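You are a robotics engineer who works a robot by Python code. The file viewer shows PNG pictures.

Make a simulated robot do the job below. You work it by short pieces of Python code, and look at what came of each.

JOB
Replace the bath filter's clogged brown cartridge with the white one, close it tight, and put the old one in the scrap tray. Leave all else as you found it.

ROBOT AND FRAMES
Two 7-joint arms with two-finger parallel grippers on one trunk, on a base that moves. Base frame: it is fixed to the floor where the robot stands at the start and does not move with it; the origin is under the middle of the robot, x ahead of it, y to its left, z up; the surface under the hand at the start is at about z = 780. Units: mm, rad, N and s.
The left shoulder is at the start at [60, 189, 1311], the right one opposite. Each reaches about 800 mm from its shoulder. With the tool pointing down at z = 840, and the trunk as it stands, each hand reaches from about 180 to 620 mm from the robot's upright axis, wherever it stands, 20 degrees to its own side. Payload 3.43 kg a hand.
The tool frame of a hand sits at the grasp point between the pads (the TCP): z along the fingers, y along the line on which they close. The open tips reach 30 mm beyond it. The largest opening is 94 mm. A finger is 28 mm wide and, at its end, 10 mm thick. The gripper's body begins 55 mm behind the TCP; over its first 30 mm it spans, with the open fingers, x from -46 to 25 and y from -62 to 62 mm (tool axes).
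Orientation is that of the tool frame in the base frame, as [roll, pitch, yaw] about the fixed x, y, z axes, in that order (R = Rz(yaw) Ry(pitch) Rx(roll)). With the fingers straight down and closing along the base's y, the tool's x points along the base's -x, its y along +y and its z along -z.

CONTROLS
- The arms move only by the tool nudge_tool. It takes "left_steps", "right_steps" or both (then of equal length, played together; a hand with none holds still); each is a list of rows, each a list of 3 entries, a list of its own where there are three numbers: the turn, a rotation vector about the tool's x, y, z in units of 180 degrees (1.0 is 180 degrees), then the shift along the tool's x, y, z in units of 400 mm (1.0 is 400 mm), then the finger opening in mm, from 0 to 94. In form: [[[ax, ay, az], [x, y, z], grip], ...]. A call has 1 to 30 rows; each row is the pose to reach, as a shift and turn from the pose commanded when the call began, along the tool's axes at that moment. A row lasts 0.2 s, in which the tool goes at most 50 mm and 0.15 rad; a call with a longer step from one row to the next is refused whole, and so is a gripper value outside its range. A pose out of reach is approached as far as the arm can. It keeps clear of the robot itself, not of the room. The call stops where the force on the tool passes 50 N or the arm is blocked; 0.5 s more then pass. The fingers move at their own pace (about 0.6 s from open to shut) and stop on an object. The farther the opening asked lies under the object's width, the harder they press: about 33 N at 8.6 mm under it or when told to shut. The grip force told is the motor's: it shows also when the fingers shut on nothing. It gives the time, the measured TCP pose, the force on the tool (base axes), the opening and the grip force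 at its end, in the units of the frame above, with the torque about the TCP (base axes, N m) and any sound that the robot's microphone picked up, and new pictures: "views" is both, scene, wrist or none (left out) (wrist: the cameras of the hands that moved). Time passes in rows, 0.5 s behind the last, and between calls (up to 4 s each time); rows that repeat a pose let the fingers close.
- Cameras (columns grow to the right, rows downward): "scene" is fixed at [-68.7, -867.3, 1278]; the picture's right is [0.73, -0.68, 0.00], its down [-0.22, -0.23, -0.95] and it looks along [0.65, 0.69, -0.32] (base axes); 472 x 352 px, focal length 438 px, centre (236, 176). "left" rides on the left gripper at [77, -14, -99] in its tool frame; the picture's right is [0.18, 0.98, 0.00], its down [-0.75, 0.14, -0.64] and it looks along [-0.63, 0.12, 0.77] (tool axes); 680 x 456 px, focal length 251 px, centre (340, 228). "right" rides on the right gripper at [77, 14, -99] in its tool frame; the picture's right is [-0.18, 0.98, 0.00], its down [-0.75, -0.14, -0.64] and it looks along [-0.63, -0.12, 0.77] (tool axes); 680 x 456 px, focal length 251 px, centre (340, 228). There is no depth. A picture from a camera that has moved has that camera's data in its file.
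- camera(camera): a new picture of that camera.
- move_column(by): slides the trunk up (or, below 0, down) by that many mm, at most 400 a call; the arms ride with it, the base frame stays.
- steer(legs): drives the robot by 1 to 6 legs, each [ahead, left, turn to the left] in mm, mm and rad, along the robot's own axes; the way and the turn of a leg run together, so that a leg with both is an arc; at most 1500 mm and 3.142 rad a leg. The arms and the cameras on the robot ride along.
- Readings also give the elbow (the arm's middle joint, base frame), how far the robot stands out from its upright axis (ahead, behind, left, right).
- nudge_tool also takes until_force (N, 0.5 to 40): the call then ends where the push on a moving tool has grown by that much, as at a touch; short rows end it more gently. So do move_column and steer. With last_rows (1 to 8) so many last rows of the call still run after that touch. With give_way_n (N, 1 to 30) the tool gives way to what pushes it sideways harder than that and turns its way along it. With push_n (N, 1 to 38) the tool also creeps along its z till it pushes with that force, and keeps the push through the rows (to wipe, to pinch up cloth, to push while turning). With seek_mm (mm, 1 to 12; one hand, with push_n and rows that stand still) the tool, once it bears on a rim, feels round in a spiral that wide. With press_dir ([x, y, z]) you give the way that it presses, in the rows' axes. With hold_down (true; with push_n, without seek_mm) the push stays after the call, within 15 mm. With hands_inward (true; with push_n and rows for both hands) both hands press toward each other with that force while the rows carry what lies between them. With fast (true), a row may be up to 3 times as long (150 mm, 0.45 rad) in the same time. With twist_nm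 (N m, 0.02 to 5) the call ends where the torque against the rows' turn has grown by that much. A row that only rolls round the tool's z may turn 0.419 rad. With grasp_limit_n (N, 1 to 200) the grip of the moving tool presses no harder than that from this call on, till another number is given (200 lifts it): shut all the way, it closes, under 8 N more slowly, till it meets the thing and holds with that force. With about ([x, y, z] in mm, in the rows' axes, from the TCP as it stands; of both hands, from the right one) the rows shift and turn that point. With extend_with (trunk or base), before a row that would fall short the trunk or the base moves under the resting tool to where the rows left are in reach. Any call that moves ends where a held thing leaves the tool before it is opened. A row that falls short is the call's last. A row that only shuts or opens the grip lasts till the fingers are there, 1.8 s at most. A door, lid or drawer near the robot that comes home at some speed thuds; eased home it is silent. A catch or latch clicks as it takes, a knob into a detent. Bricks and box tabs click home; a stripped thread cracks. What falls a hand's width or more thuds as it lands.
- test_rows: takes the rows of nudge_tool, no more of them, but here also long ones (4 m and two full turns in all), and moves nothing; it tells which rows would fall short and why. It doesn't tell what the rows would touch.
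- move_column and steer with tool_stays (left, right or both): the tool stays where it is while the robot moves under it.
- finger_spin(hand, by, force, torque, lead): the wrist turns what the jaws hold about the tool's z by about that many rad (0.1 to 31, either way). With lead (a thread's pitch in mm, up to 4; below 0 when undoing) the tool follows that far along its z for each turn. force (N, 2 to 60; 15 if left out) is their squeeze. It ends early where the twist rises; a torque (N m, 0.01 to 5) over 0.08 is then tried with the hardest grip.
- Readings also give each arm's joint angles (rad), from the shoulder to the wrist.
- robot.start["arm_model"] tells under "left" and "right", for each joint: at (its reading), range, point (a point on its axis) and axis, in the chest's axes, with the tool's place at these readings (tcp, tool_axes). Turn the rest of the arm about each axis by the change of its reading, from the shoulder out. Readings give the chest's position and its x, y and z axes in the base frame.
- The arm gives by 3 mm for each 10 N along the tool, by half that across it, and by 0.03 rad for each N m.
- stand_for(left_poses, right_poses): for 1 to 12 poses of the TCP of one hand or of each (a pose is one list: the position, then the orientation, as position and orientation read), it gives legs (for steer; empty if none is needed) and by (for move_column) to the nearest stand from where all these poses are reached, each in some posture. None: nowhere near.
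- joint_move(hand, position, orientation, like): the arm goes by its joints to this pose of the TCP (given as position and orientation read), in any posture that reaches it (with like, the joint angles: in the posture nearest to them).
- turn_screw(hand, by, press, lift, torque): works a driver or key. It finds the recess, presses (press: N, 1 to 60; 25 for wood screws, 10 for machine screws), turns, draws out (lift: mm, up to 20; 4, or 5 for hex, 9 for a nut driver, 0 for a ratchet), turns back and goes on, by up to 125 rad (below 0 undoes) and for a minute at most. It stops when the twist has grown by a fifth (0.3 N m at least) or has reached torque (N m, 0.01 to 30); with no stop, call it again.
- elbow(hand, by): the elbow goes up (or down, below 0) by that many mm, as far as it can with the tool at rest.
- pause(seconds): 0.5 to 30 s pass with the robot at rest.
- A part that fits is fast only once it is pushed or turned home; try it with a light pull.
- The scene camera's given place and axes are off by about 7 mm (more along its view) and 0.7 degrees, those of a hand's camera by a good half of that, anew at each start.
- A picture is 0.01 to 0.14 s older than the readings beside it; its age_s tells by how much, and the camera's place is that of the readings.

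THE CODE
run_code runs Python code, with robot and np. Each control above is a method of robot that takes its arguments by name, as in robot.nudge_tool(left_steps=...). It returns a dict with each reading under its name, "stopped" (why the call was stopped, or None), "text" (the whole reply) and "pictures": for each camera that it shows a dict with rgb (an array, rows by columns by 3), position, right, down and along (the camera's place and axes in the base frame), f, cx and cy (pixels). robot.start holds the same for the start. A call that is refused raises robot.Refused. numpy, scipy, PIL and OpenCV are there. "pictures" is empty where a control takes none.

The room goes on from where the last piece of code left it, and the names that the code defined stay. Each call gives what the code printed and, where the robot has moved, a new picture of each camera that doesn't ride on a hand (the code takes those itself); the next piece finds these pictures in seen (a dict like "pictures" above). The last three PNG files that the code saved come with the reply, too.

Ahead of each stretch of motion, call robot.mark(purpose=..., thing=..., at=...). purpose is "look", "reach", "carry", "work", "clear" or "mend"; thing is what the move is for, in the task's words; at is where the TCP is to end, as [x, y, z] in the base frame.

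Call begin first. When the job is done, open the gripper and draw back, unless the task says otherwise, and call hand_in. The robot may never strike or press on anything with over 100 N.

Request:
begin()

```text
The code runs in /workdir/runs/start0.
time: 0.0
left_position: [415.6, 249.6, 1123.7]
left_orientation: [3.141, -0.003, 3.141]
left_ft_force: [-0.2, -0.1, -0.2]
left_moment: [-0.02, -0.03, 0.01]
left_opening: 94.2
left_grasp_force: 0.1
left_joint angles: [0.169, 0.408, 0.346, 1.876, 0.0, 0.511, -0.169]
left_elbow: [255.6, 222.0, 1550.7]
right_position: [322.3, -136.8, 1169.2]
right_orientation: [3.142, -0.002, -3.141]
right_ft_force: [0.4, -0.9, -0.1]
right_moment: [0.01, -0.02, -0.05]
right_opening: 94.3
right_grasp_force: 0.0
right_joint angles: [-0.192, 0.089, 0.33, 2.246, 0.0, 0.476, 0.192]
right_elbow: [167.1, -170.1, 1600.4]
trunk travel left (down, up): [-883.0, 107.0]
robot x, y, heading: [-1.4, 1.2, -0.0]
stands out: [464.0, 230.0, 312.0, 265.0]
chest position: [1.4, 0.7, 1310.8]
chest axes: [[1.0, 0.0, -0.0013], [0.0, 1.0, -0.0003], [0.0013, 0.0003, 1.0]]
at 0 s; pictures: scene
```

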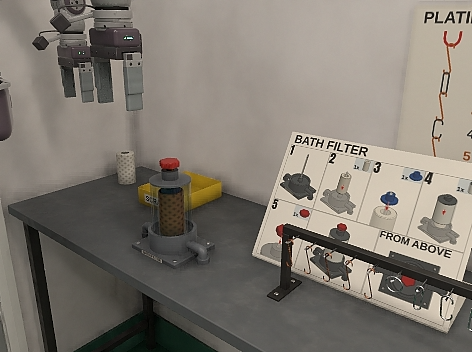

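```python
from PIL import Image
import numpy as np
print(robot.start.keys())
def save(p,name,scale=1,crop=None):
    im=Image.fromarray(np.asarray(p['rgb']).astype(np.uint8))
    if crop: im=im.crop(crop)
    if scale!=1: im=im.resize((int(im.width*scale),int(im.height*scale)),Image.LANCZOS)
    im.save(name)
P0={}
for c in ['scene','left','right']:
    r=robot.camera(camera=c)
    P0[c]=r['pictures'][c]
    print(c,{k:v for k,v in P0[c].items() if k!='rgb'})
save(P0['scene'],'s.png',3)
save(P0['left'],'l.png',2)
save(P0['right'],'r.png',2)
print(robot.start['arm_model'])
```

```text
dict_keys(['stopped', 'text', 'time', 'left_position', 'left_orientation', 'left_ft_force', 'left_moment', 'left_opening', 'left_grasp_force', 'left_joint angles', 'left_elbow', 'right_position', 'right_orientation', 'right_ft_force', 'right_moment', 'right_opening', 'right_grasp_force', 'right_joint angles', 'right_elbow', 'trunk travel left (down, up)', 'robot x, y, heading', 'stands out', 'chest position', 'chest axes', 'pictures', 'arm_model'])
scene {'position': array([ -68.7, -867.3, 1278. ]), 'right': array([ 0.7288, -0.6847,  0.    ]), 'down': array([-0.2178, -0.2318, -0.9481]), 'along': array([ 0.6491,  0.691 , -0.3181]), 'f': 437.8, 'cx': 236.0, 'cy': 176.0, 'age_s': 0.034}
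left {'position': array([ 339.1,  235.4, 1223. ]), 'right': array([-0.1837,  0.983 , -0.0014]), 'down': array([0.7546, 0.1419, 0.6407]), 'along': array([ 0.6299,  0.1167, -0.7678]), 'f': 251.0, 'cx': 340.0, 'cy': 228.0, 'age_s': 0.025}
right {'position': array([ 244.8, -123.6, 1270.1]), 'right': array([ 0.1828,  0.9831, -0.0018]), 'down': array([ 0.7543, -0.139 ,  0.6417]), 'along': array([ 0.6306, -0.1187, -0.7669]), 'f': 251.0, 'cx': 340.0, 'cy': 228.0, 'age_s': 0.033}
{'left': {'at': [0.16895, 0.40876, 0.34592, 1.87623, 0.0, 0.51068, -0.16912], 'range': [[-2.25147, 2.25147], [-0.31416, 2.70526], [-0.45379, 1.65806], [0.03491, 2.56563], [-2.86234, 2.86234], [-2.00713, 0.95993], [-3.00197, 3.00197]], 'point': [[58.4, 188.4, -99.5], [58.3, 188.4, 0.5], [120.3, 199.0, 146.3], [252.3, 221.5, 238.4], [323.9, 233.7, 179.9], [412.8, 248.9, 19.6], [412.8, 248.9, -50.4]], 'axis': [[-0.0013, -0.0003, 1.0], [-0.1682, 0.9858, 0.0001], [-0.1682, 0.9858, 0.0001], [-0.1682, 0.9858, 0.0001], [-0.483, -0.0825, 0.8717], [-0.1682, 0.9858, 0.0001], [-0.0014, -0.0004, 1.0]], 'slides': [False, False, False, False, False, False, False], 'tcp': [413.0, 249.0, -185.4], 'tool_axes': [[-1.0, 0.0001, -0.0014], [0.0001, 1.0, 0.0004], [0.0014, 0.0004, -1.0]]}, 'right': {'at': [-0.19216, 0.08849, 0.32987, 2.24659, -0.00017, 0.47647, 0.19234], 'range': [[-2.25147, 2.25147], [-0.31416, 2.70526], [-0.45379, 1.65806], [0.03491, 2.56563], [-2.86234, 2.86234], [-2.00713, 0.95993], [-3.00197, 3.00197]], 'point': [[58.4, -189.2, -99.6], [58.3, -189.2, 0.4], [71.9, -186.6, 158.6], [166.1, -168.3, 289.7], [235.4, -154.8, 228.8], [318.5, -138.6, 65.5], [318.6, -138.6, -4.5]], 'axis': [[0.0013, 0.0003, -1.0], [-0.191, 0.9816, 0.0001], [-0.191, 0.9816, 0.0001], [-0.191, 0.9816, 0.0001], [0.4514, 0.0879, -0.888],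 [-0.1911, 0.9816, 0.0], [0.0015, 0.0003, -1.0]], 'slides': [False, False, False, False, False, False, False], 'tcp': [318.8, -138.6, -139.5], 'tool_axes': [[-1.0, 0.0, -0.0015], [0.0, 1.0, 0.0003], [0.0015, 0.0003, -1.0]]}}
at 0 s; pictures: s.png, l.png, r.png
```

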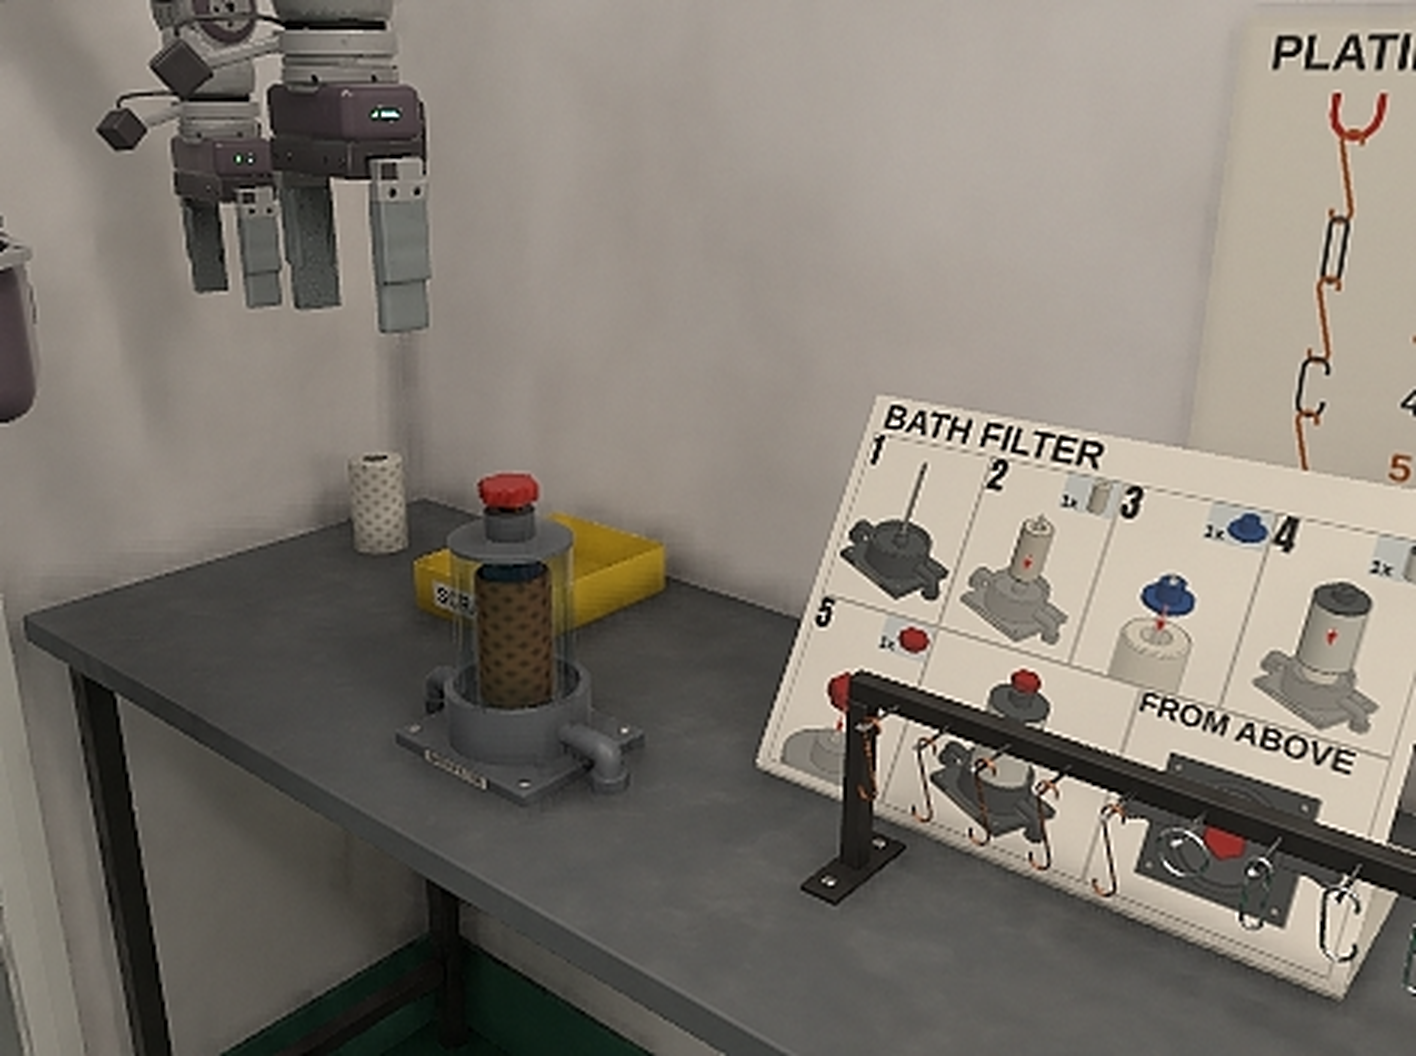

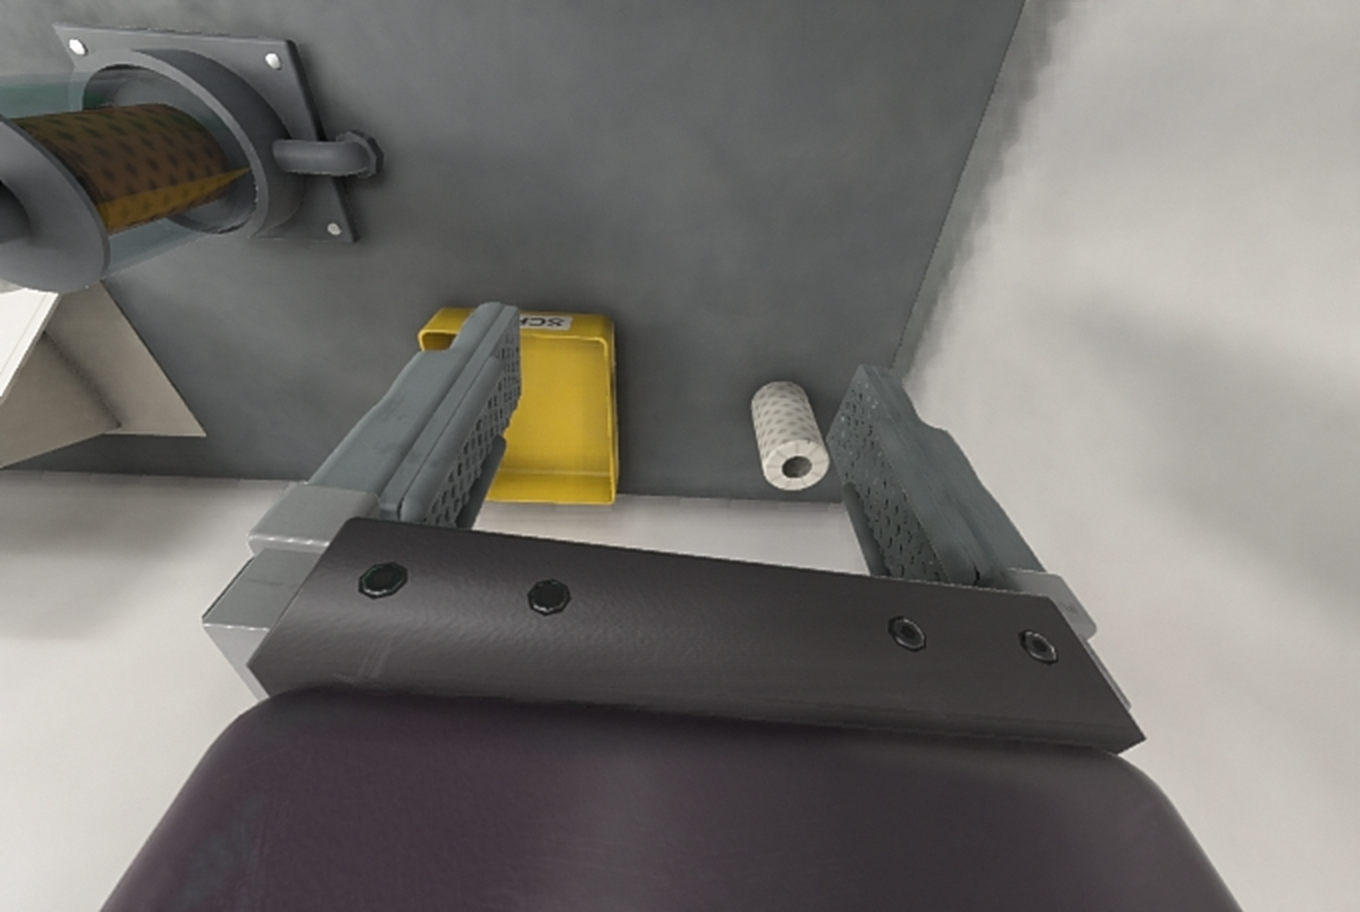

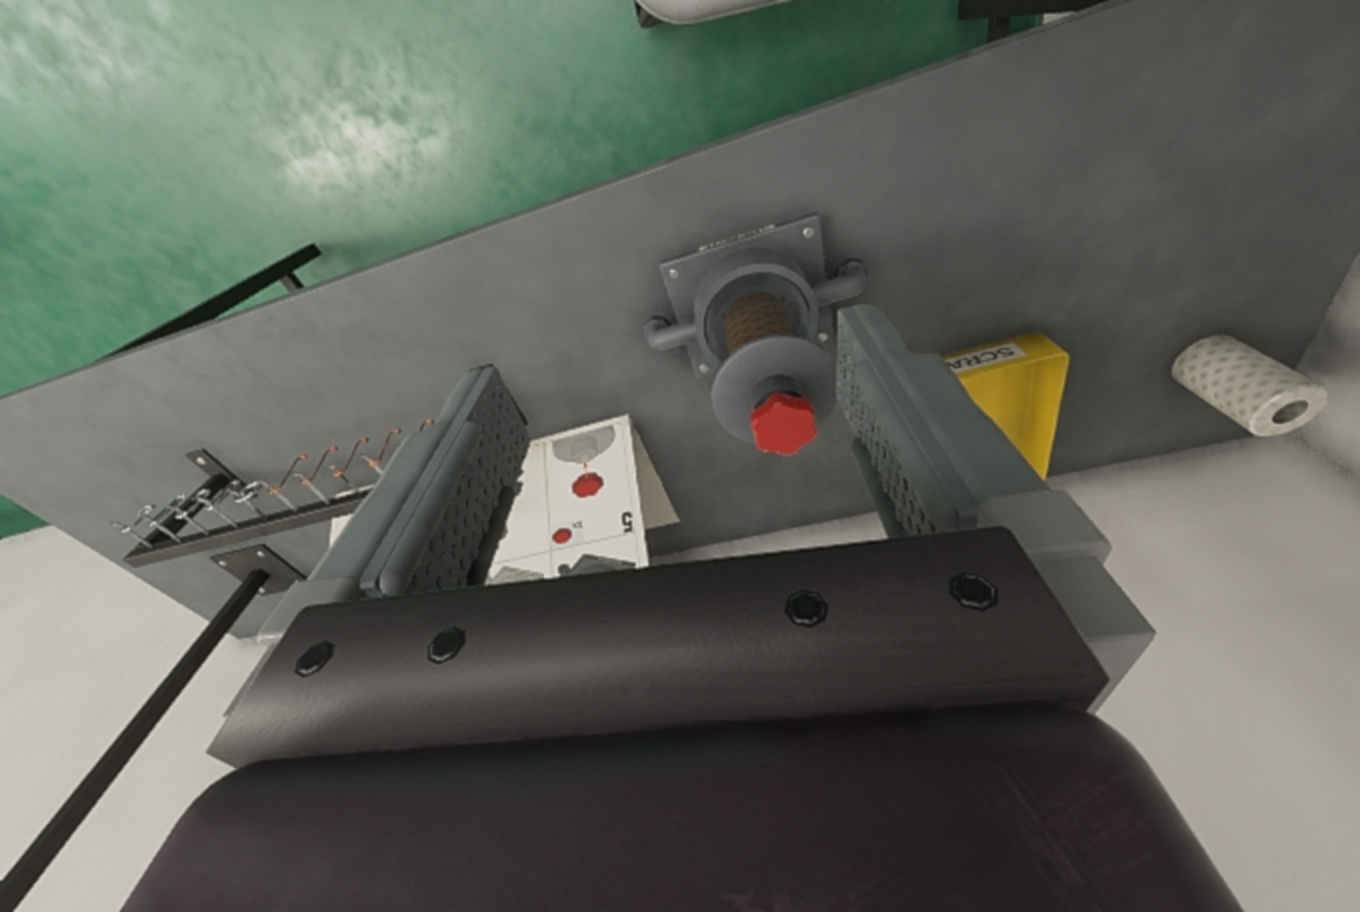

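```python
# average several stills to cut grain
def avg(c,n=8):
    ims=[];
    for i in range(n):
        p=robot.camera(camera=c)['pictures'][c]; ims.append(np.asarray(p['rgb']).astype(float))
    p=dict(p); p['rgb']=np.mean(ims,0); return p
S=avg('scene',10)
save(S,'s.png',6,(245,120,472,340))
save(S,'s2.png',8,(105,140,235,275))
R=avg('right',5)
save(R,'r.png',7,(300,95,460,240))
```

```text
at 0 s; pictures: s.png, s2.png, r.png
```

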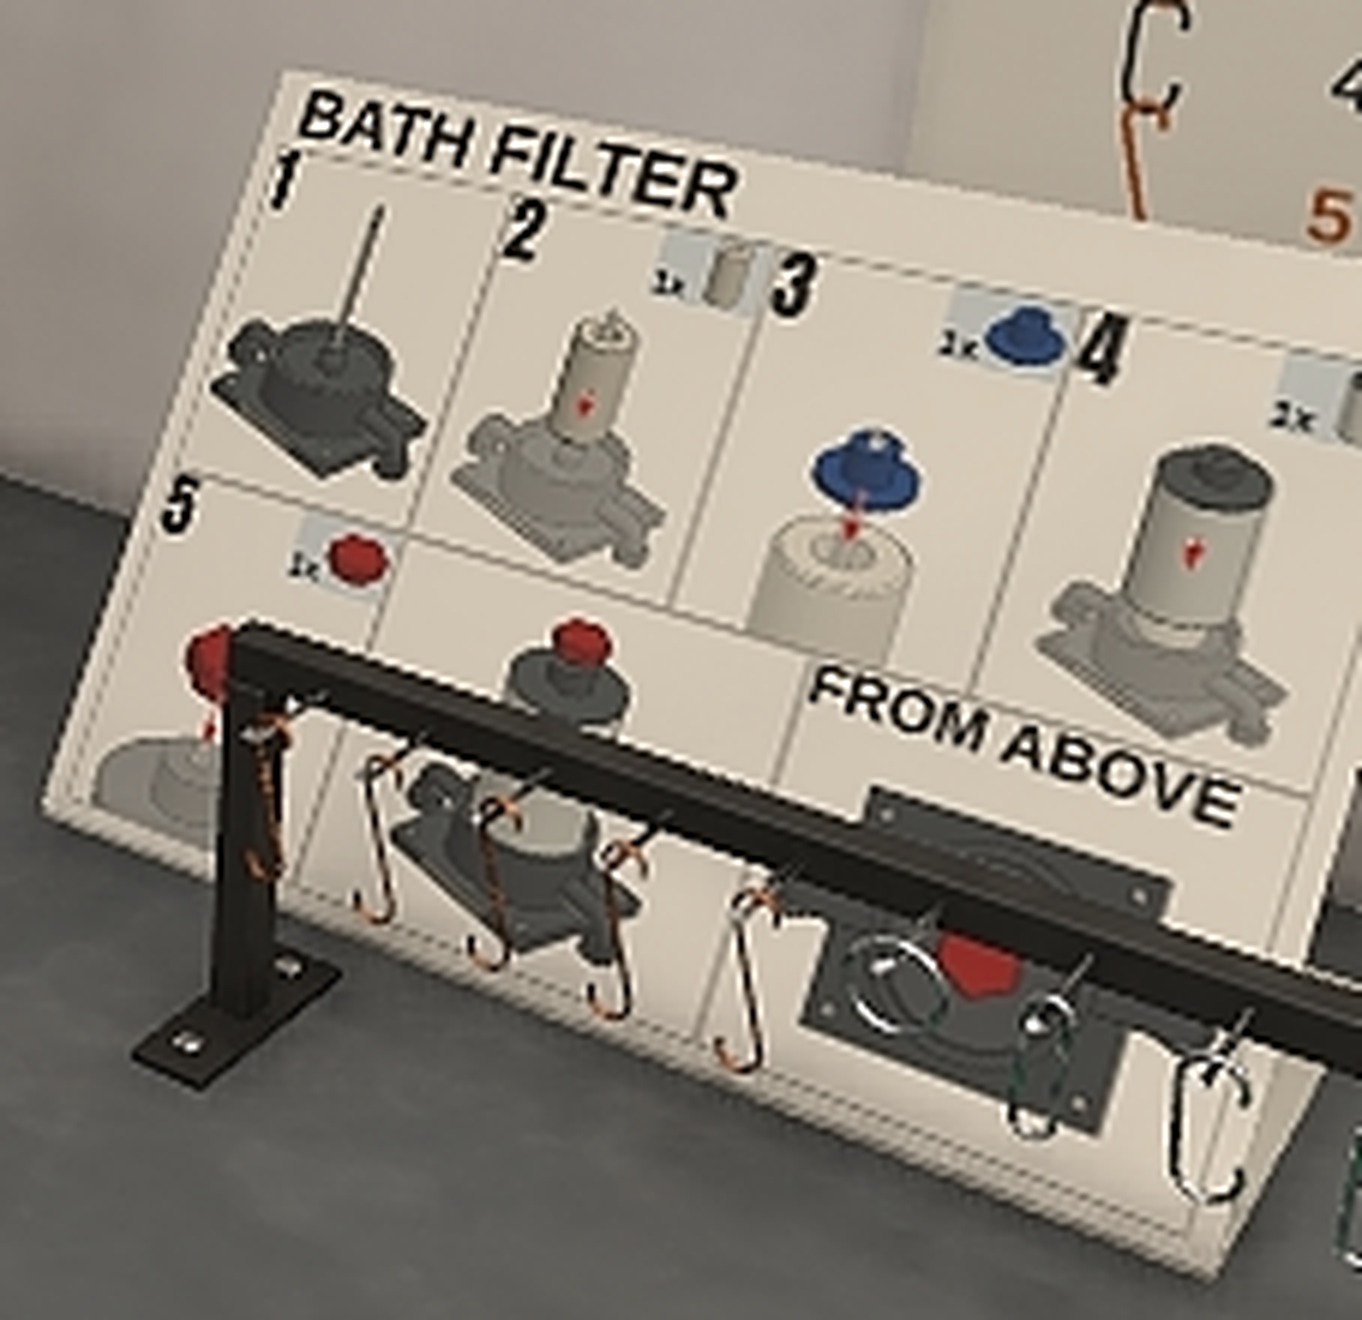

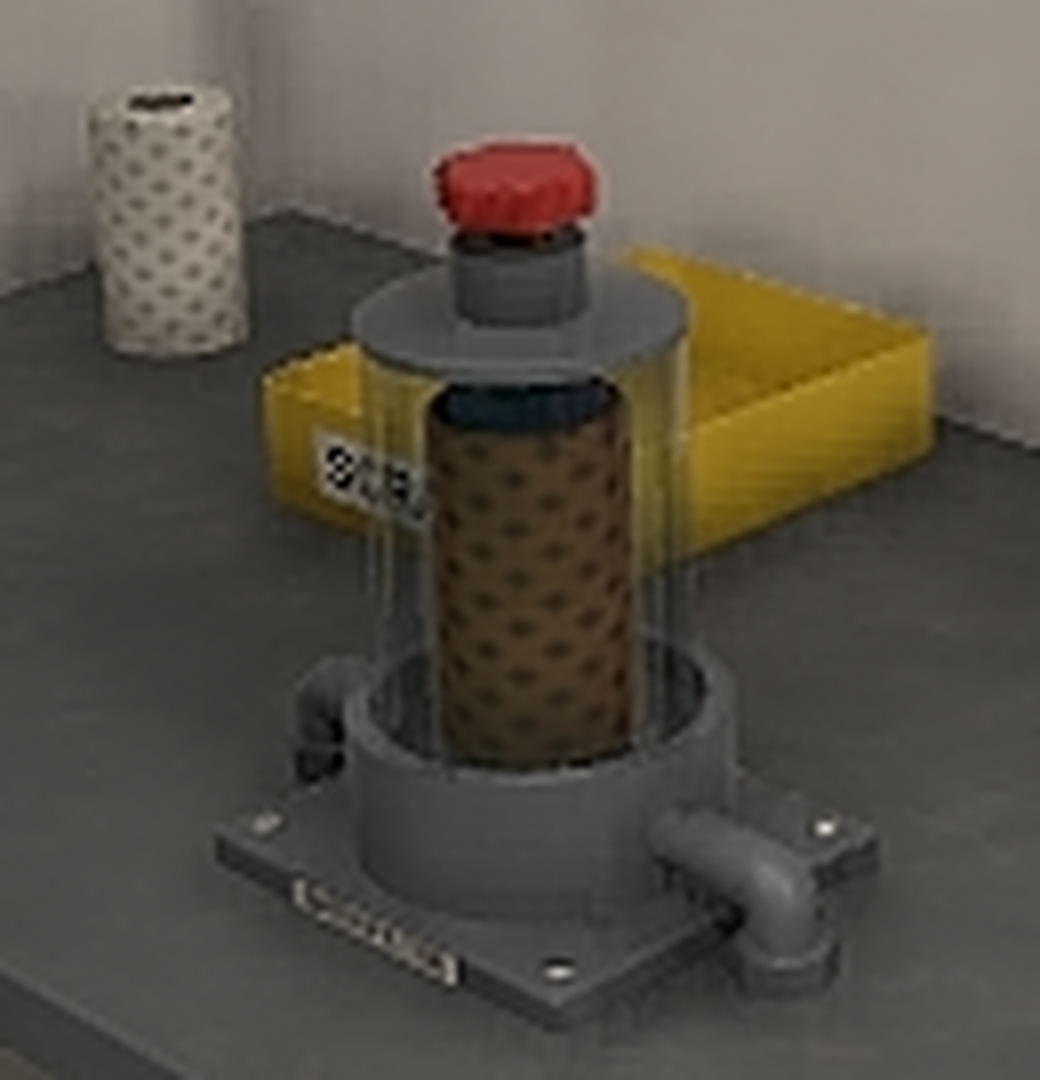

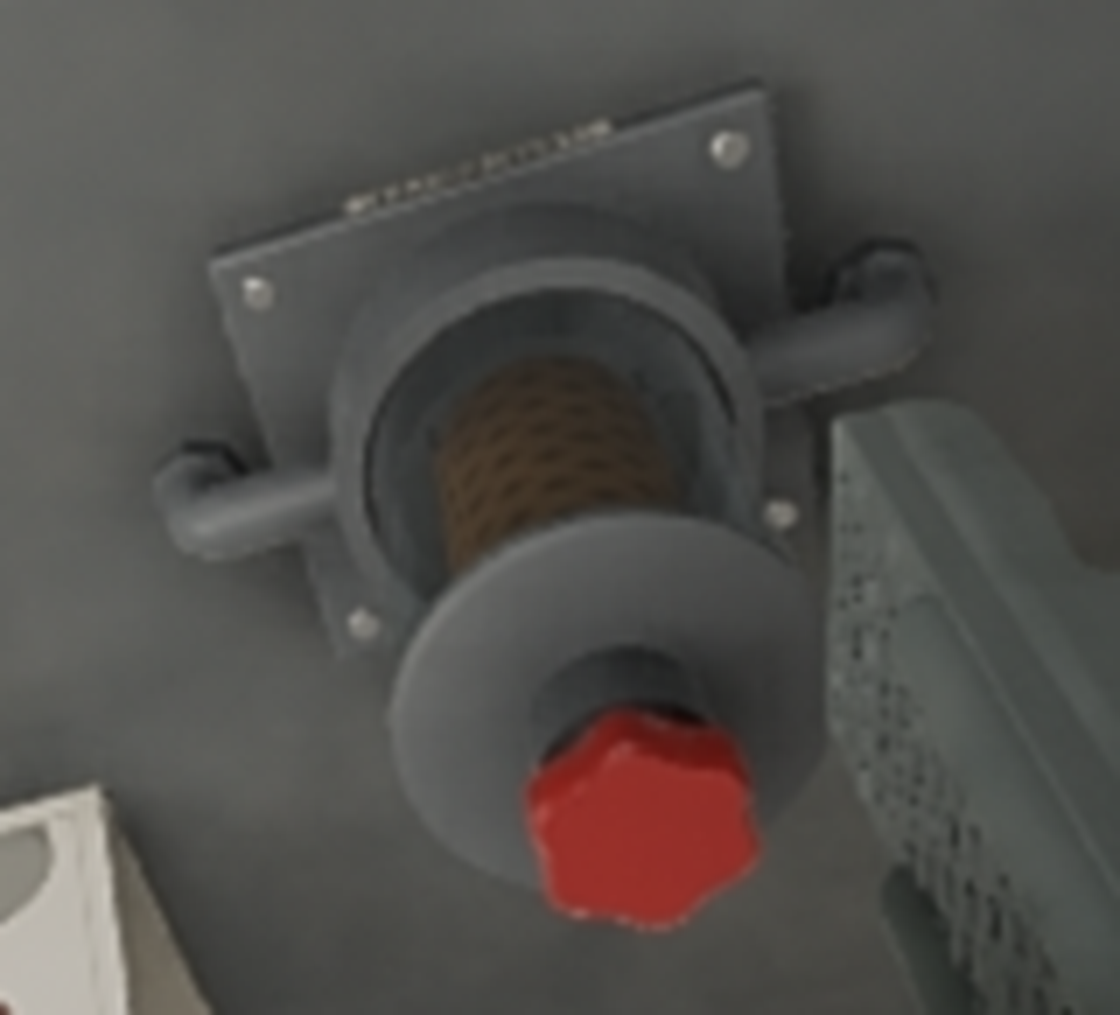

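```python
L=avg('left',5)
def ray(p,u,v):
    d=np.array(p['along'])+np.array(p['right'])*(u-p['cx'])/p['f']+np.array(p['down'])*(v-p['cy'])/p['f']
    return np.array(p['position'],float),d/np.linalg.norm(d)
def tri(*obs):
    A=np.zeros((3,3));b=np.zeros(3);rs=[]
    for p,u,v in obs:
        o,d=ray(p,u,v);M=np.eye(3)-np.outer(d,d);A+=M;b+=M@o;rs.append((o,M))
    x=np.linalg.solve(A,b)
    return np.round(x,1),[round(float(np.linalg.norm(M@(x-o))),1) for o,M in rs]
def onz(p,u,v,z):
    o,d=ray(p,u,v);return o+d*(z-o[2])/d[2]
def proj(p,X):
    d=np.array(X,float)-np.array(p['position'])
    z=d@np.array(p['along'])
    return np.stack([p['cx']+p['f']*(d@np.array(p['right']))/z,p['cy']+p['f']*(d@np.array(p['down']))/z],-1)
s=lambda x,y:(S,105+x/8,140+y/8)
r=lambda x,y:(R,300+x/7,95+y/7)
l=lambda x,y:(L,x/2,y/2)
print('A',tri(s(265,822),r(728,147),l(273,61)),tri(r(728,147),l(273,61)))
print('B',tri(s(558,970),r(258,292),l(77,47)),tri(r(258,292),l(77,47)))
print('C',tri(s(825,828),r(362,623)))
print('D',tri(r(780,513),l(334,229)))
print('knob top',tri(s(517,168),r(646,836)))
print('lid',tri(s(520,315),r(615,705)))
print('white top',tri(s(160,102),l(796,465),(R,1290/2,410/2)))
save(L,'l.png',6,(0,0,220,170))
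save(L,'l2.png',6,(195,140,435,270))
save(R,'r.png',6,(460,150,680,260))
```

```text
A (array([399.6, -32.7, 797.5]), [2.7, 4.1, 3.0]) (array([401.5, -35.1, 788.4]), [0.9, 0.9])
B (array([ 415. , -158.8,  795.3]), [2.1, 3.6, 3.2]) (array([ 417.3, -162.8,  787.4]), [1.6, 1.6])
C (array([ 515.5, -149.6,  801.1]), [0.3, 0.3])
D (array([509.5, -21.8, 787.6]), [0.7, 0.7])
knob top (array([ 456.8,  -92.7, 1001.7]), [1.5, 1.5])
lid (array([455. , -92.4, 959.1]), [1.9, 1.9])
white top (array([607.7, 384.7, 890.4]), [6.1, 5.1, 5.5])
at 0 s; pictures: l.png, l2.png, r.png
```

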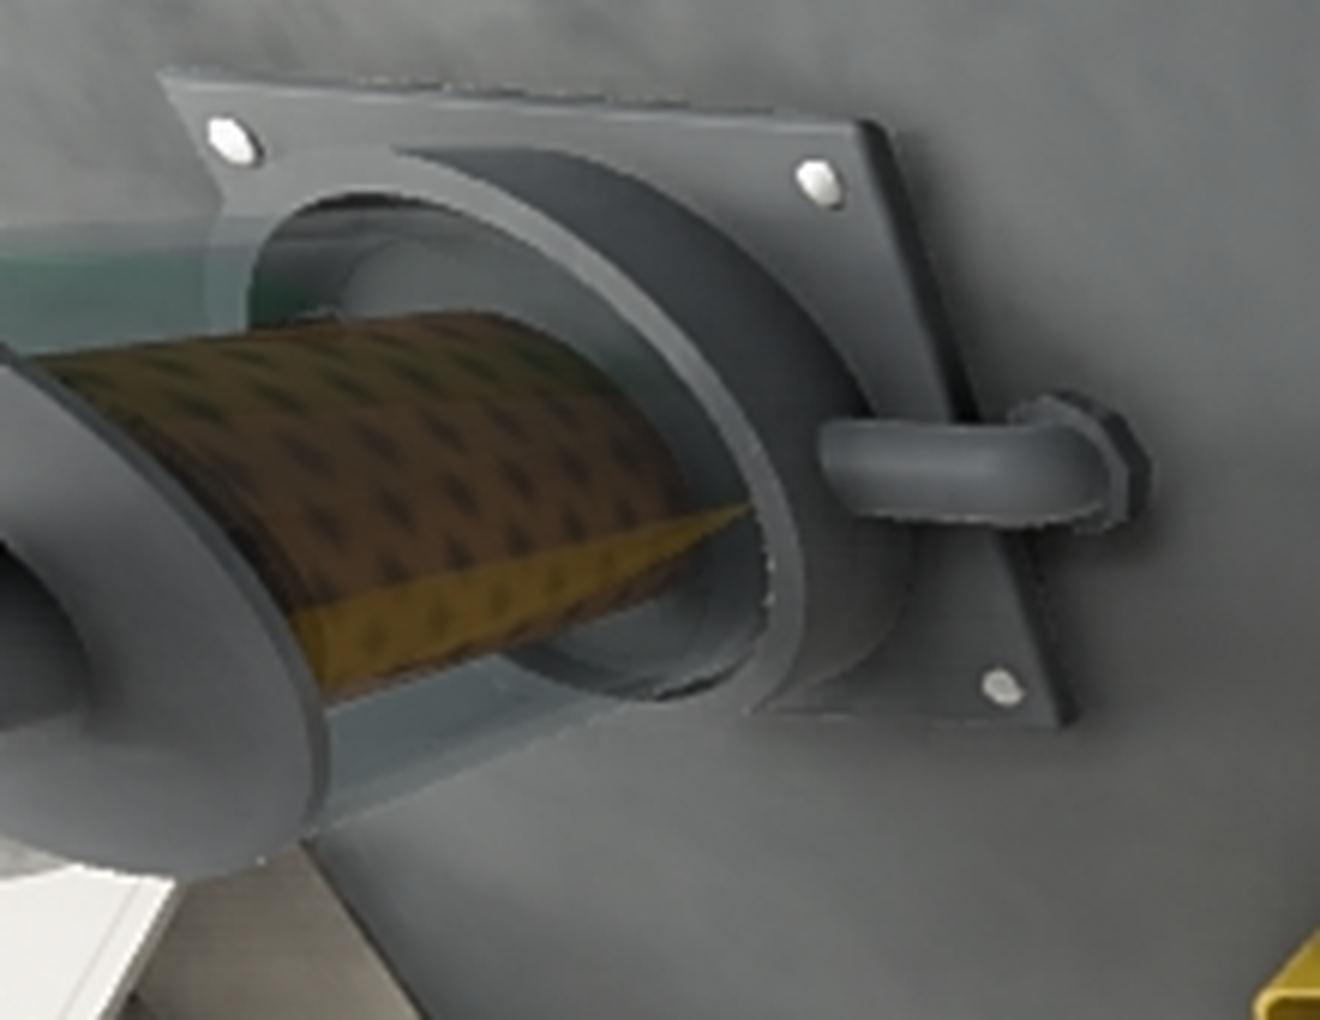

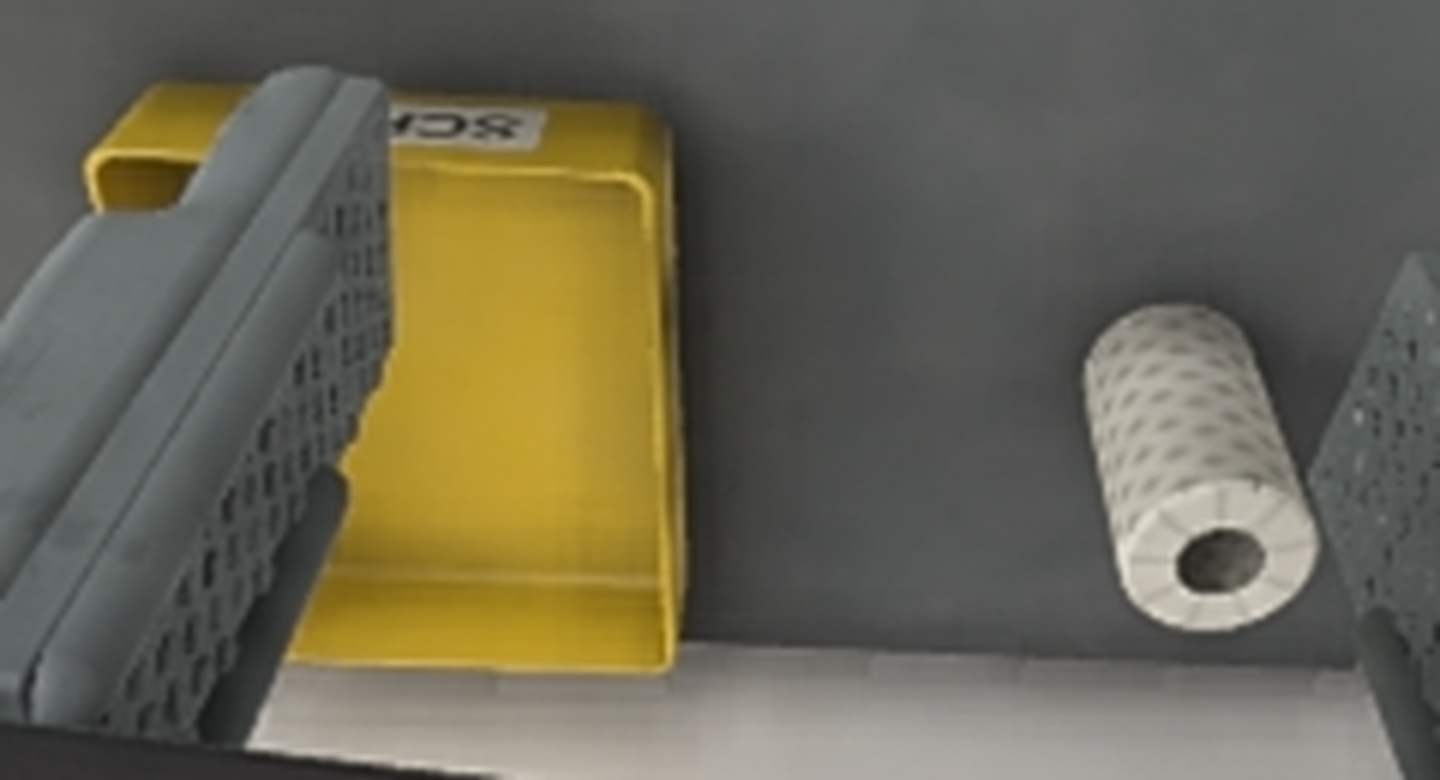

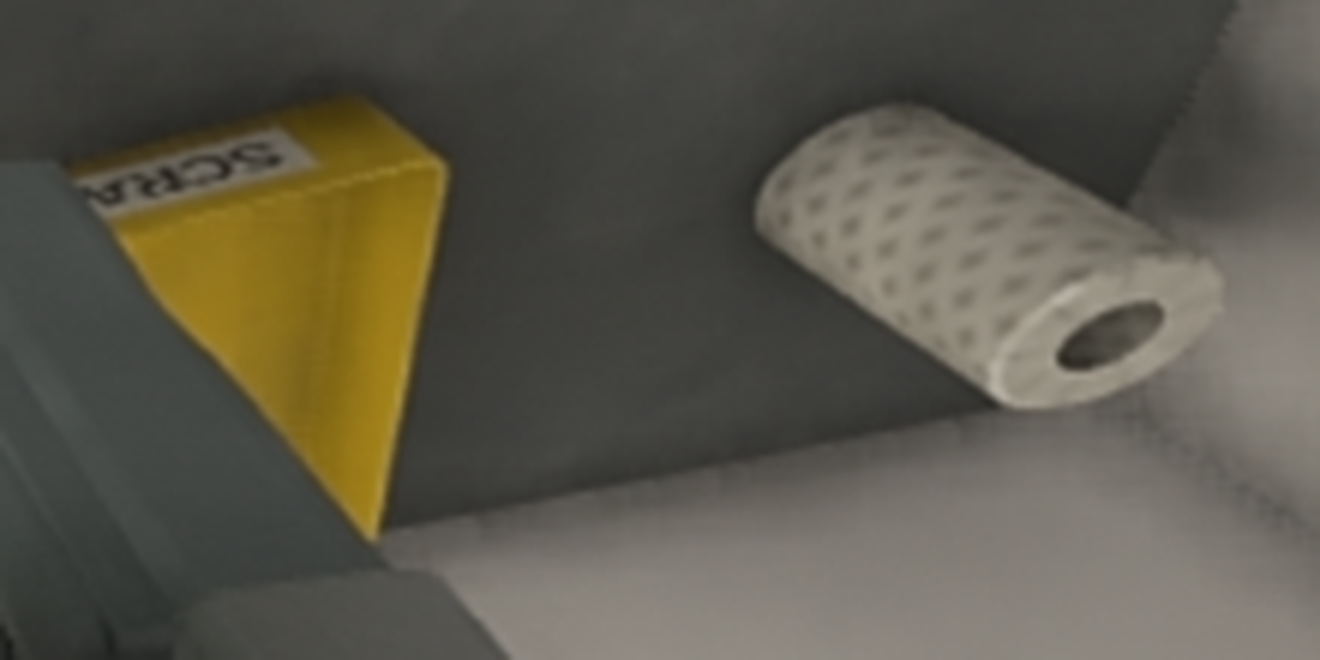

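```python
from scipy.spatial.transform import Rotation as Rot
from PIL import ImageDraw
st=robot.start
def pose(d,h): return np.array(d[h+'_position'],float),Rot.from_euler('xyz',d[h+'_orientation']).as_matrix()
def over(p,name,scale,crop,pts=[],lines=[],gain=1.0):
    im=Image.fromarray(np.clip(np.asarray(p['rgb'])*gain,0,255).astype(np.uint8))
    if crop is None: crop=(0,0,im.width,im.height)
    im=im.crop(crop); im=im.resize((int(im.width*scale),int(im.height*scale)),Image.BICUBIC)
    d=ImageDraw.Draw(im)
    f=lambda X:(proj(p,X)-np.array(crop[:2]))*scale
    for X in pts:
        u,v=f(X); d.line([u-5,v,u+5,v],fill=(0,255,0)); d.line([u,v-5,u,v+5],fill=(0,255,0))
    for Ln in lines:
        d.line([tuple(q) for q in f(np.array(Ln))],fill=(0,255,255))
    if name: im.save(name)
    return im
def circ(c,rad,z,n=60):
    a=np.linspace(0,2*np.pi,n+1); return np.c_[c[0]+rad*np.cos(a),c[1]+rad*np.sin(a),np.full(n+1,z)]
def fing(d,h):
    p,Rm=pose(d,h);o=d[h+'_opening']/2
    return [np.array([[14,sg*o,-40],[14,sg*o,30],[-14,sg*o,30],[-14,sg*o,-40]])@Rm.T+p for sg in(1,-1)]
over(R,'r.png',4,(160,130,530,320),lines=fing(st,'right'),gain=1.4)
over(L,'l.png',4,(160,130,530,320),lines=fing(st,'left'),gain=1.4)
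over(S,'s.png',9,(25,10,160,120),lines=fing(st,'left')+fing(st,'right'),gain=1.4)
def onaxis(p,u,v,c):
    o,d=ray(p,u,v);t=((np.array(c)-o[:2])@d[:2])/(d[:2]@d[:2]);return o+d*t
for n,x,y in [('knobtop',517,168),('knobbot',517,212),('necktop',518,240),('lid',520,312),('cart top',528,410),('rim',540,700),('plate',545,828)]:
    print(n,onaxis(*s(x,y),(457,-92)).round(1))
print('mm/px8',np.dot(np.array([457,-92,900])-S['position'],S['along'])/S['f']/8)
for q in [(0,395),(660,165),(1100,10)]: print('edge',onz(R,q[0]/2,q[1]/2,780))
for q in [(1025,0),(890,370),(830,505),(0,470)]: print('edgeL',onz(L,q[0]/2,q[1]/2,780))
for q in [(630,415),(680,520),(530,440),(190,455),(205,448)]: print('card',onz(R,q[0]/2,q[1]/2,780))
for q in [(757,768),(1340,998),(800,887),(835,903),(905,848)]: print('cardS',onz(S,q[0]/3,q[1]/3,785))
```

```text
knobtop [ 458.2  -92.8 1002.4]
knobbot [457.7 -92.4 989.8]
necktop [457.6 -92.4 981.6]
lid [457.2 -92.1 960.6]
cart top [457.9 -92.6 931.3]
rim [457.3 -92.2 841.6]
plate [456.9 -91.9 800.3]
mm/px8 0.2847207543398812
edge [ 414.28222346 -957.55856889  780.        ]
edge [ 324.87460678 -156.86335167  780.        ]
edge [286.31602966 179.31893725 780.        ]
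edgeL [279.47544822 452.96252159 780.        ]
edgeL [552.88450277 489.4545807  780.        ]
edgeL [746.30860756 501.74487862 780.        ]
edgeL [ 871.96659132 -481.71455078  780.        ]
card [ 574.34522637 -246.41405761  780.        ]
card [ 764.7142801 -221.1930516  780.       ]
card [ 588.59674779 -377.75500705  780.        ]
card [ 532.98608889 -812.95834586  780.        ]
card [ 526.4449821  -785.16406524  780.        ]
cardS [ 569.93081427 -242.1069646   785.        ]
cardS [ 622.64438642 -658.38128897  785.        ]
cardS [ 478.41896946 -372.22544243  785.        ]
cardS [ 481.72656331 -399.5786019   785.        ]
cardS [ 564.58857718 -389.80880544  785.        ]
at 0 s; pictures: r.png, l.png, s.png
```

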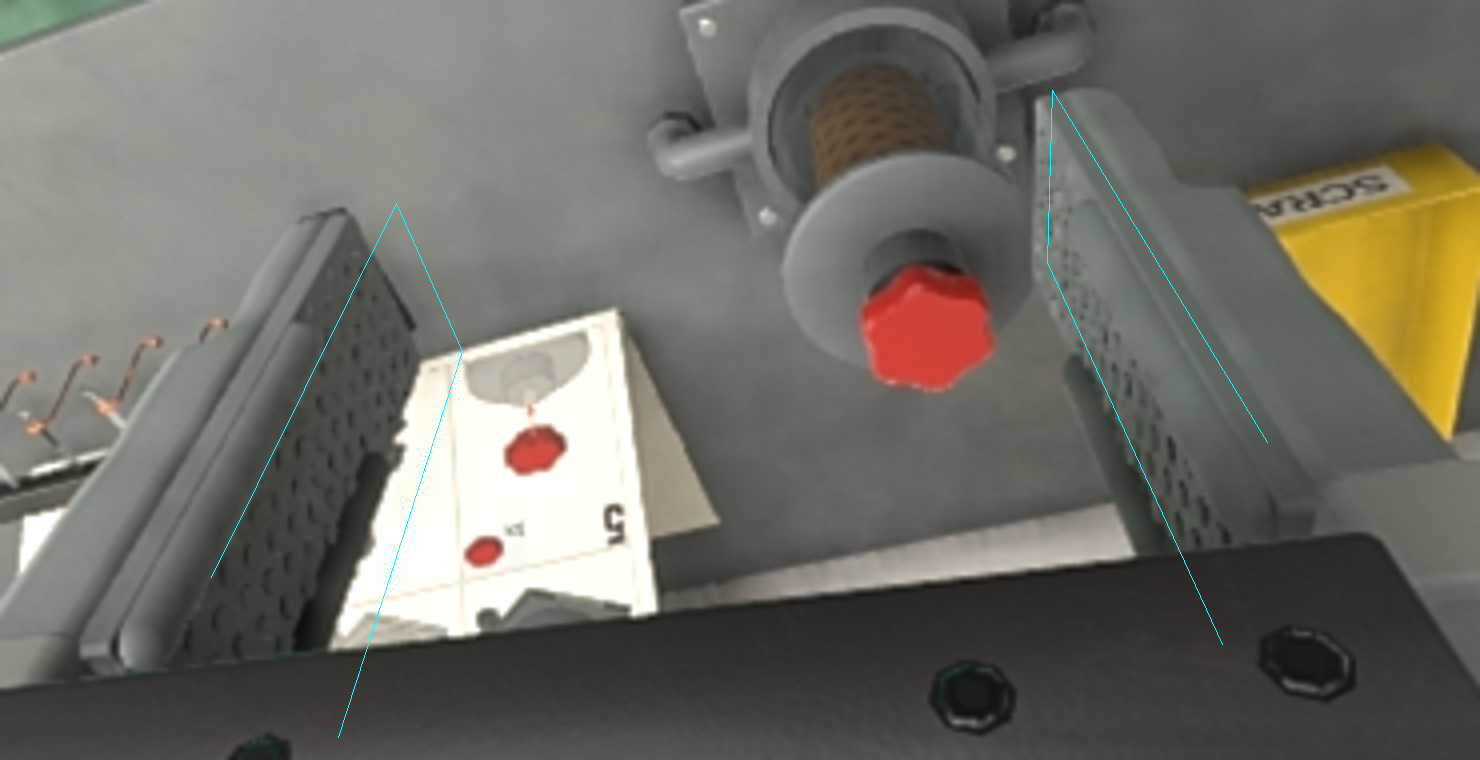

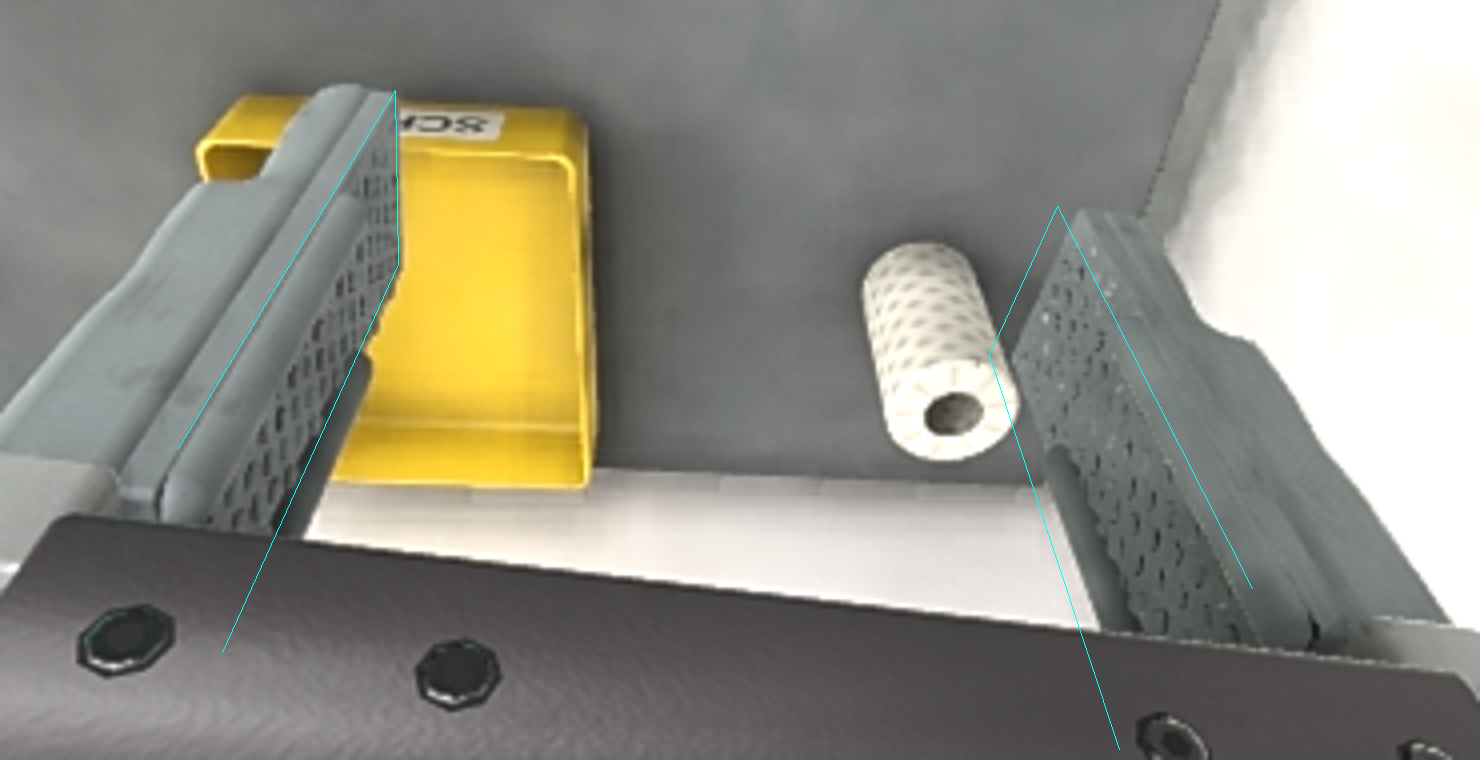

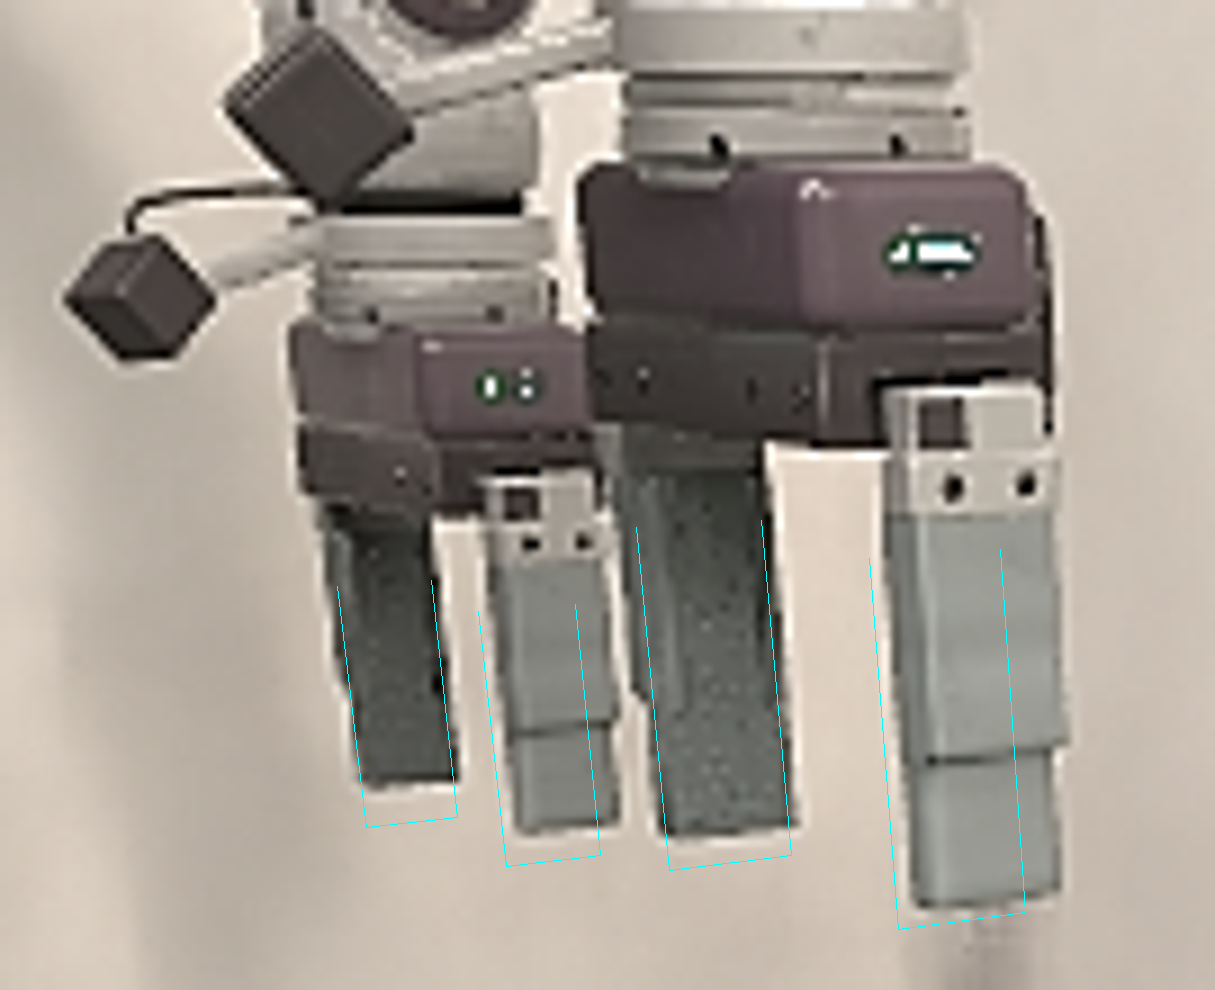

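```python
from scipy.optimize import least_squares
S['cam']='scene';R['cam']='right';L['cam']='left'
for p in (S,R,L): p['rd']=st
DEL={c:np.zeros(6) for c in['scene','left','right']}
def cor(p,D=None):
    d=(D or DEL)[p['cam']]
    M=np.c_[p['right'],p['down'],p['along']]
    M2=M@Rot.from_rotvec(d[3:]).as_matrix()
    q=dict(p);q['position']=np.array(p['position'])+M@d[:3];q['right'],q['down'],q['along']=M2.T
    return q
OBS=[] # (pic,u,v,name,sigma)
def add(n,o,sg=0.4): OBS.append((o[0],o[1],o[2],n,sg))
for n,os_ in {'A':[s(265,822),r(728,147),(L,820/6,183/6)],'B':[s(558,970),r(258,292),(L,233/6,141/6)],'C':[s(825,828),r(362,623)],'D':[r(780,513),(L,1002/6,686/6)],
  'W':[s(160,102),(L,195+1221/6,140+560/6),(R,460+1110/6,150+335/6)],'K':[s(517,168),r(646,836)],
  'T1':[s(268,378),(L,195+645/6,140+180/6),(R,460+443/6,150+163/6)],'T2':[s(645,250),(L,195+669/6,140+668/6),(R,460+375/6,150+538/6)]}.items():
    for o in os_: add(n,o,0.4 if n in 'ABCDW' else 0.9)
TOBS=[] # (pic,u,v,hand,key,sig)
f4=lambda p,x,y:(p,160+x/4,130+y/4)
for o,h,k in [(f4(R,1035,97),'right',('f',1,1)),(f4(R,1032,272),'right',('f',-1,1)),(f4(R,347,209),'right',('f',1,-1)),(f4(R,420,360),'right',('f',-1,-1)),
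  (f4(L,398,93),'left',('f',1,-1)),(f4(L,401,268),'left',('f',-1,-1)),(f4(L,1080,208),'left',('f',1,1)),(f4(L,1013,360),'left',('f',-1,1))]:
    TOBS.append((*o,h,k,1.0))
for p,h,pp in [(R,'right',[(315,657),(446,645),(806,608),(973,591)]),(L,'left',[(383,579),(548,596),(907,634),(1038,646)])]:
    for q,k in zip(pp,[('s',0,-1),('s',1,-1),('s',1,1),('s',0,1)]): TOBS.append((p,q[0]/2,q[1]/2,h,k,0.6))
s9=lambda x,y:(S,25+x/9,10+y/9)
for o,h,k in [(s9(668,838),'right',('f',1,1)),(s9(798,826),'right',('f',-1,1)),(s9(367,789),'left',('f',1,1)),(s9(461,781),'left',('f',-1,1))]:
    TOBS.append((*o,h,k,0.6))
def BA(extra=None,verbose=True):
    names=sorted({o[3] for o in OBS})
    X0={n:tri(*[(cor(o[0]),o[1],o[2]) for o in OBS if o[3]==n])[0] for n in names}
    cams=['scene','left','right']
    x0=np.r_[np.concatenate([DEL[c] for c in cams]),[14,49,30,25,45,25,-65],np.concatenate([X0[n] for n in names])]
    def unpack(x):
        return {c:x[6*i:6*i+6] for i,c in enumerate(cams)},x[18:25],{n:x[25+3*i:28+3*i] for i,n in enumerate(names)}
    def res(x):
        D,g,X=unpack(x);out=[]
        for p,u,v,n,sg in OBS: out+=list((proj(cor(p,D),X[n])-[u,v])/sg)
        for p,u,v,h,k,sg in TOBS:
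            t=np.array([k[1]*g[0],k[2]*g[1],g[2]]) if k[0]=='f' else np.array([g[3],k[2]*g[4+k[1]],g[6]])
            P,Rm=pose(p['rd'],h);out+=list((proj(cor(p,D),P+Rm@t)-[u,v])/sg)
        for c in cams:
            k=1 if c=='scene' else .55
            out+=list(D[c][:3]/(5*k))+list(D[c][3:]/(0.008*k))
        out+=[(g[0]-14)/1,(g[1]-48)/3,(g[2]-30)/0.7,(g[3]-25)/5]
        if extra: out+=extra(X)
        return np.array(out)
    so=least_squares(res,x0,x_scale='jac')
    D,g,X=unpack(so.x)
    cov=np.linalg.inv(so.jac.T@so.jac);sd=np.sqrt(np.diag(cov));Ds,gs,Xs=unpack(sd)
    if verbose:
        print('rms',np.sqrt(np.mean(so.fun**2)),'max',np.abs(so.fun).max(),np.abs(so.fun).argmax()//2)
        for c in cams: print(c,D[c][:3].round(1),np.degrees(D[c][3:]).round(2),Ds[c][:3].round(1),np.degrees(Ds[c][3:]).round(2))
        print(g.round(1))
        for n in names: print(n,X[n].round(1),Xs[n].round(1))
    for c in cams: DEL[c]=D[c].copy()
    return X
X=BA()
print((X['A']+X['B']+X['C']+X['D'])/4)
```

```text
rms 0.6785350725451055 max 3.9664200012079376 20
scene [-0.8 -3.3  6.8] [-0.4  -0.08 -0.58] [2.3 2.5 3.9] [0.15 0.13 0.17]
left [-2.5  0.1 -0.2] [0.13 0.13 0.32] [0.4 0.6 1.5] [0.17 0.14 0.08]
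right [ 4.1 -2.   1.9] [-0.19  0.19 -0.12] [0.4 0.6 1.5] [0.15 0.11 0.08]
[ 14.2  48.7  29.9  24.2  41.   22.6 -64.8]
A [399.7 -31.5 794.1] [1.3 0.8 1.8]
B [ 415.3 -157.1  792.6] [1.4 0.9 1.9]
C [ 520.2 -144.2  793.8] [1.9 1.1 2.3]
D [505.3 -18.2 794.4] [1.5 0.9 2.2]
K [460.  -86.7 995.1] [2.1 1.4 2.4]
T1 [546.  207.2 830.7] [2.  1.5 2.7]
T2 [731.7 234.1 830.8] [3.4 2.1 3.3]
W [611.8 391.1 882.6] [2.  1.9 2.3]
[460.12555344 -87.74493672 793.72338759]
at 0 s; pictures: none, as the robot has not moved
```

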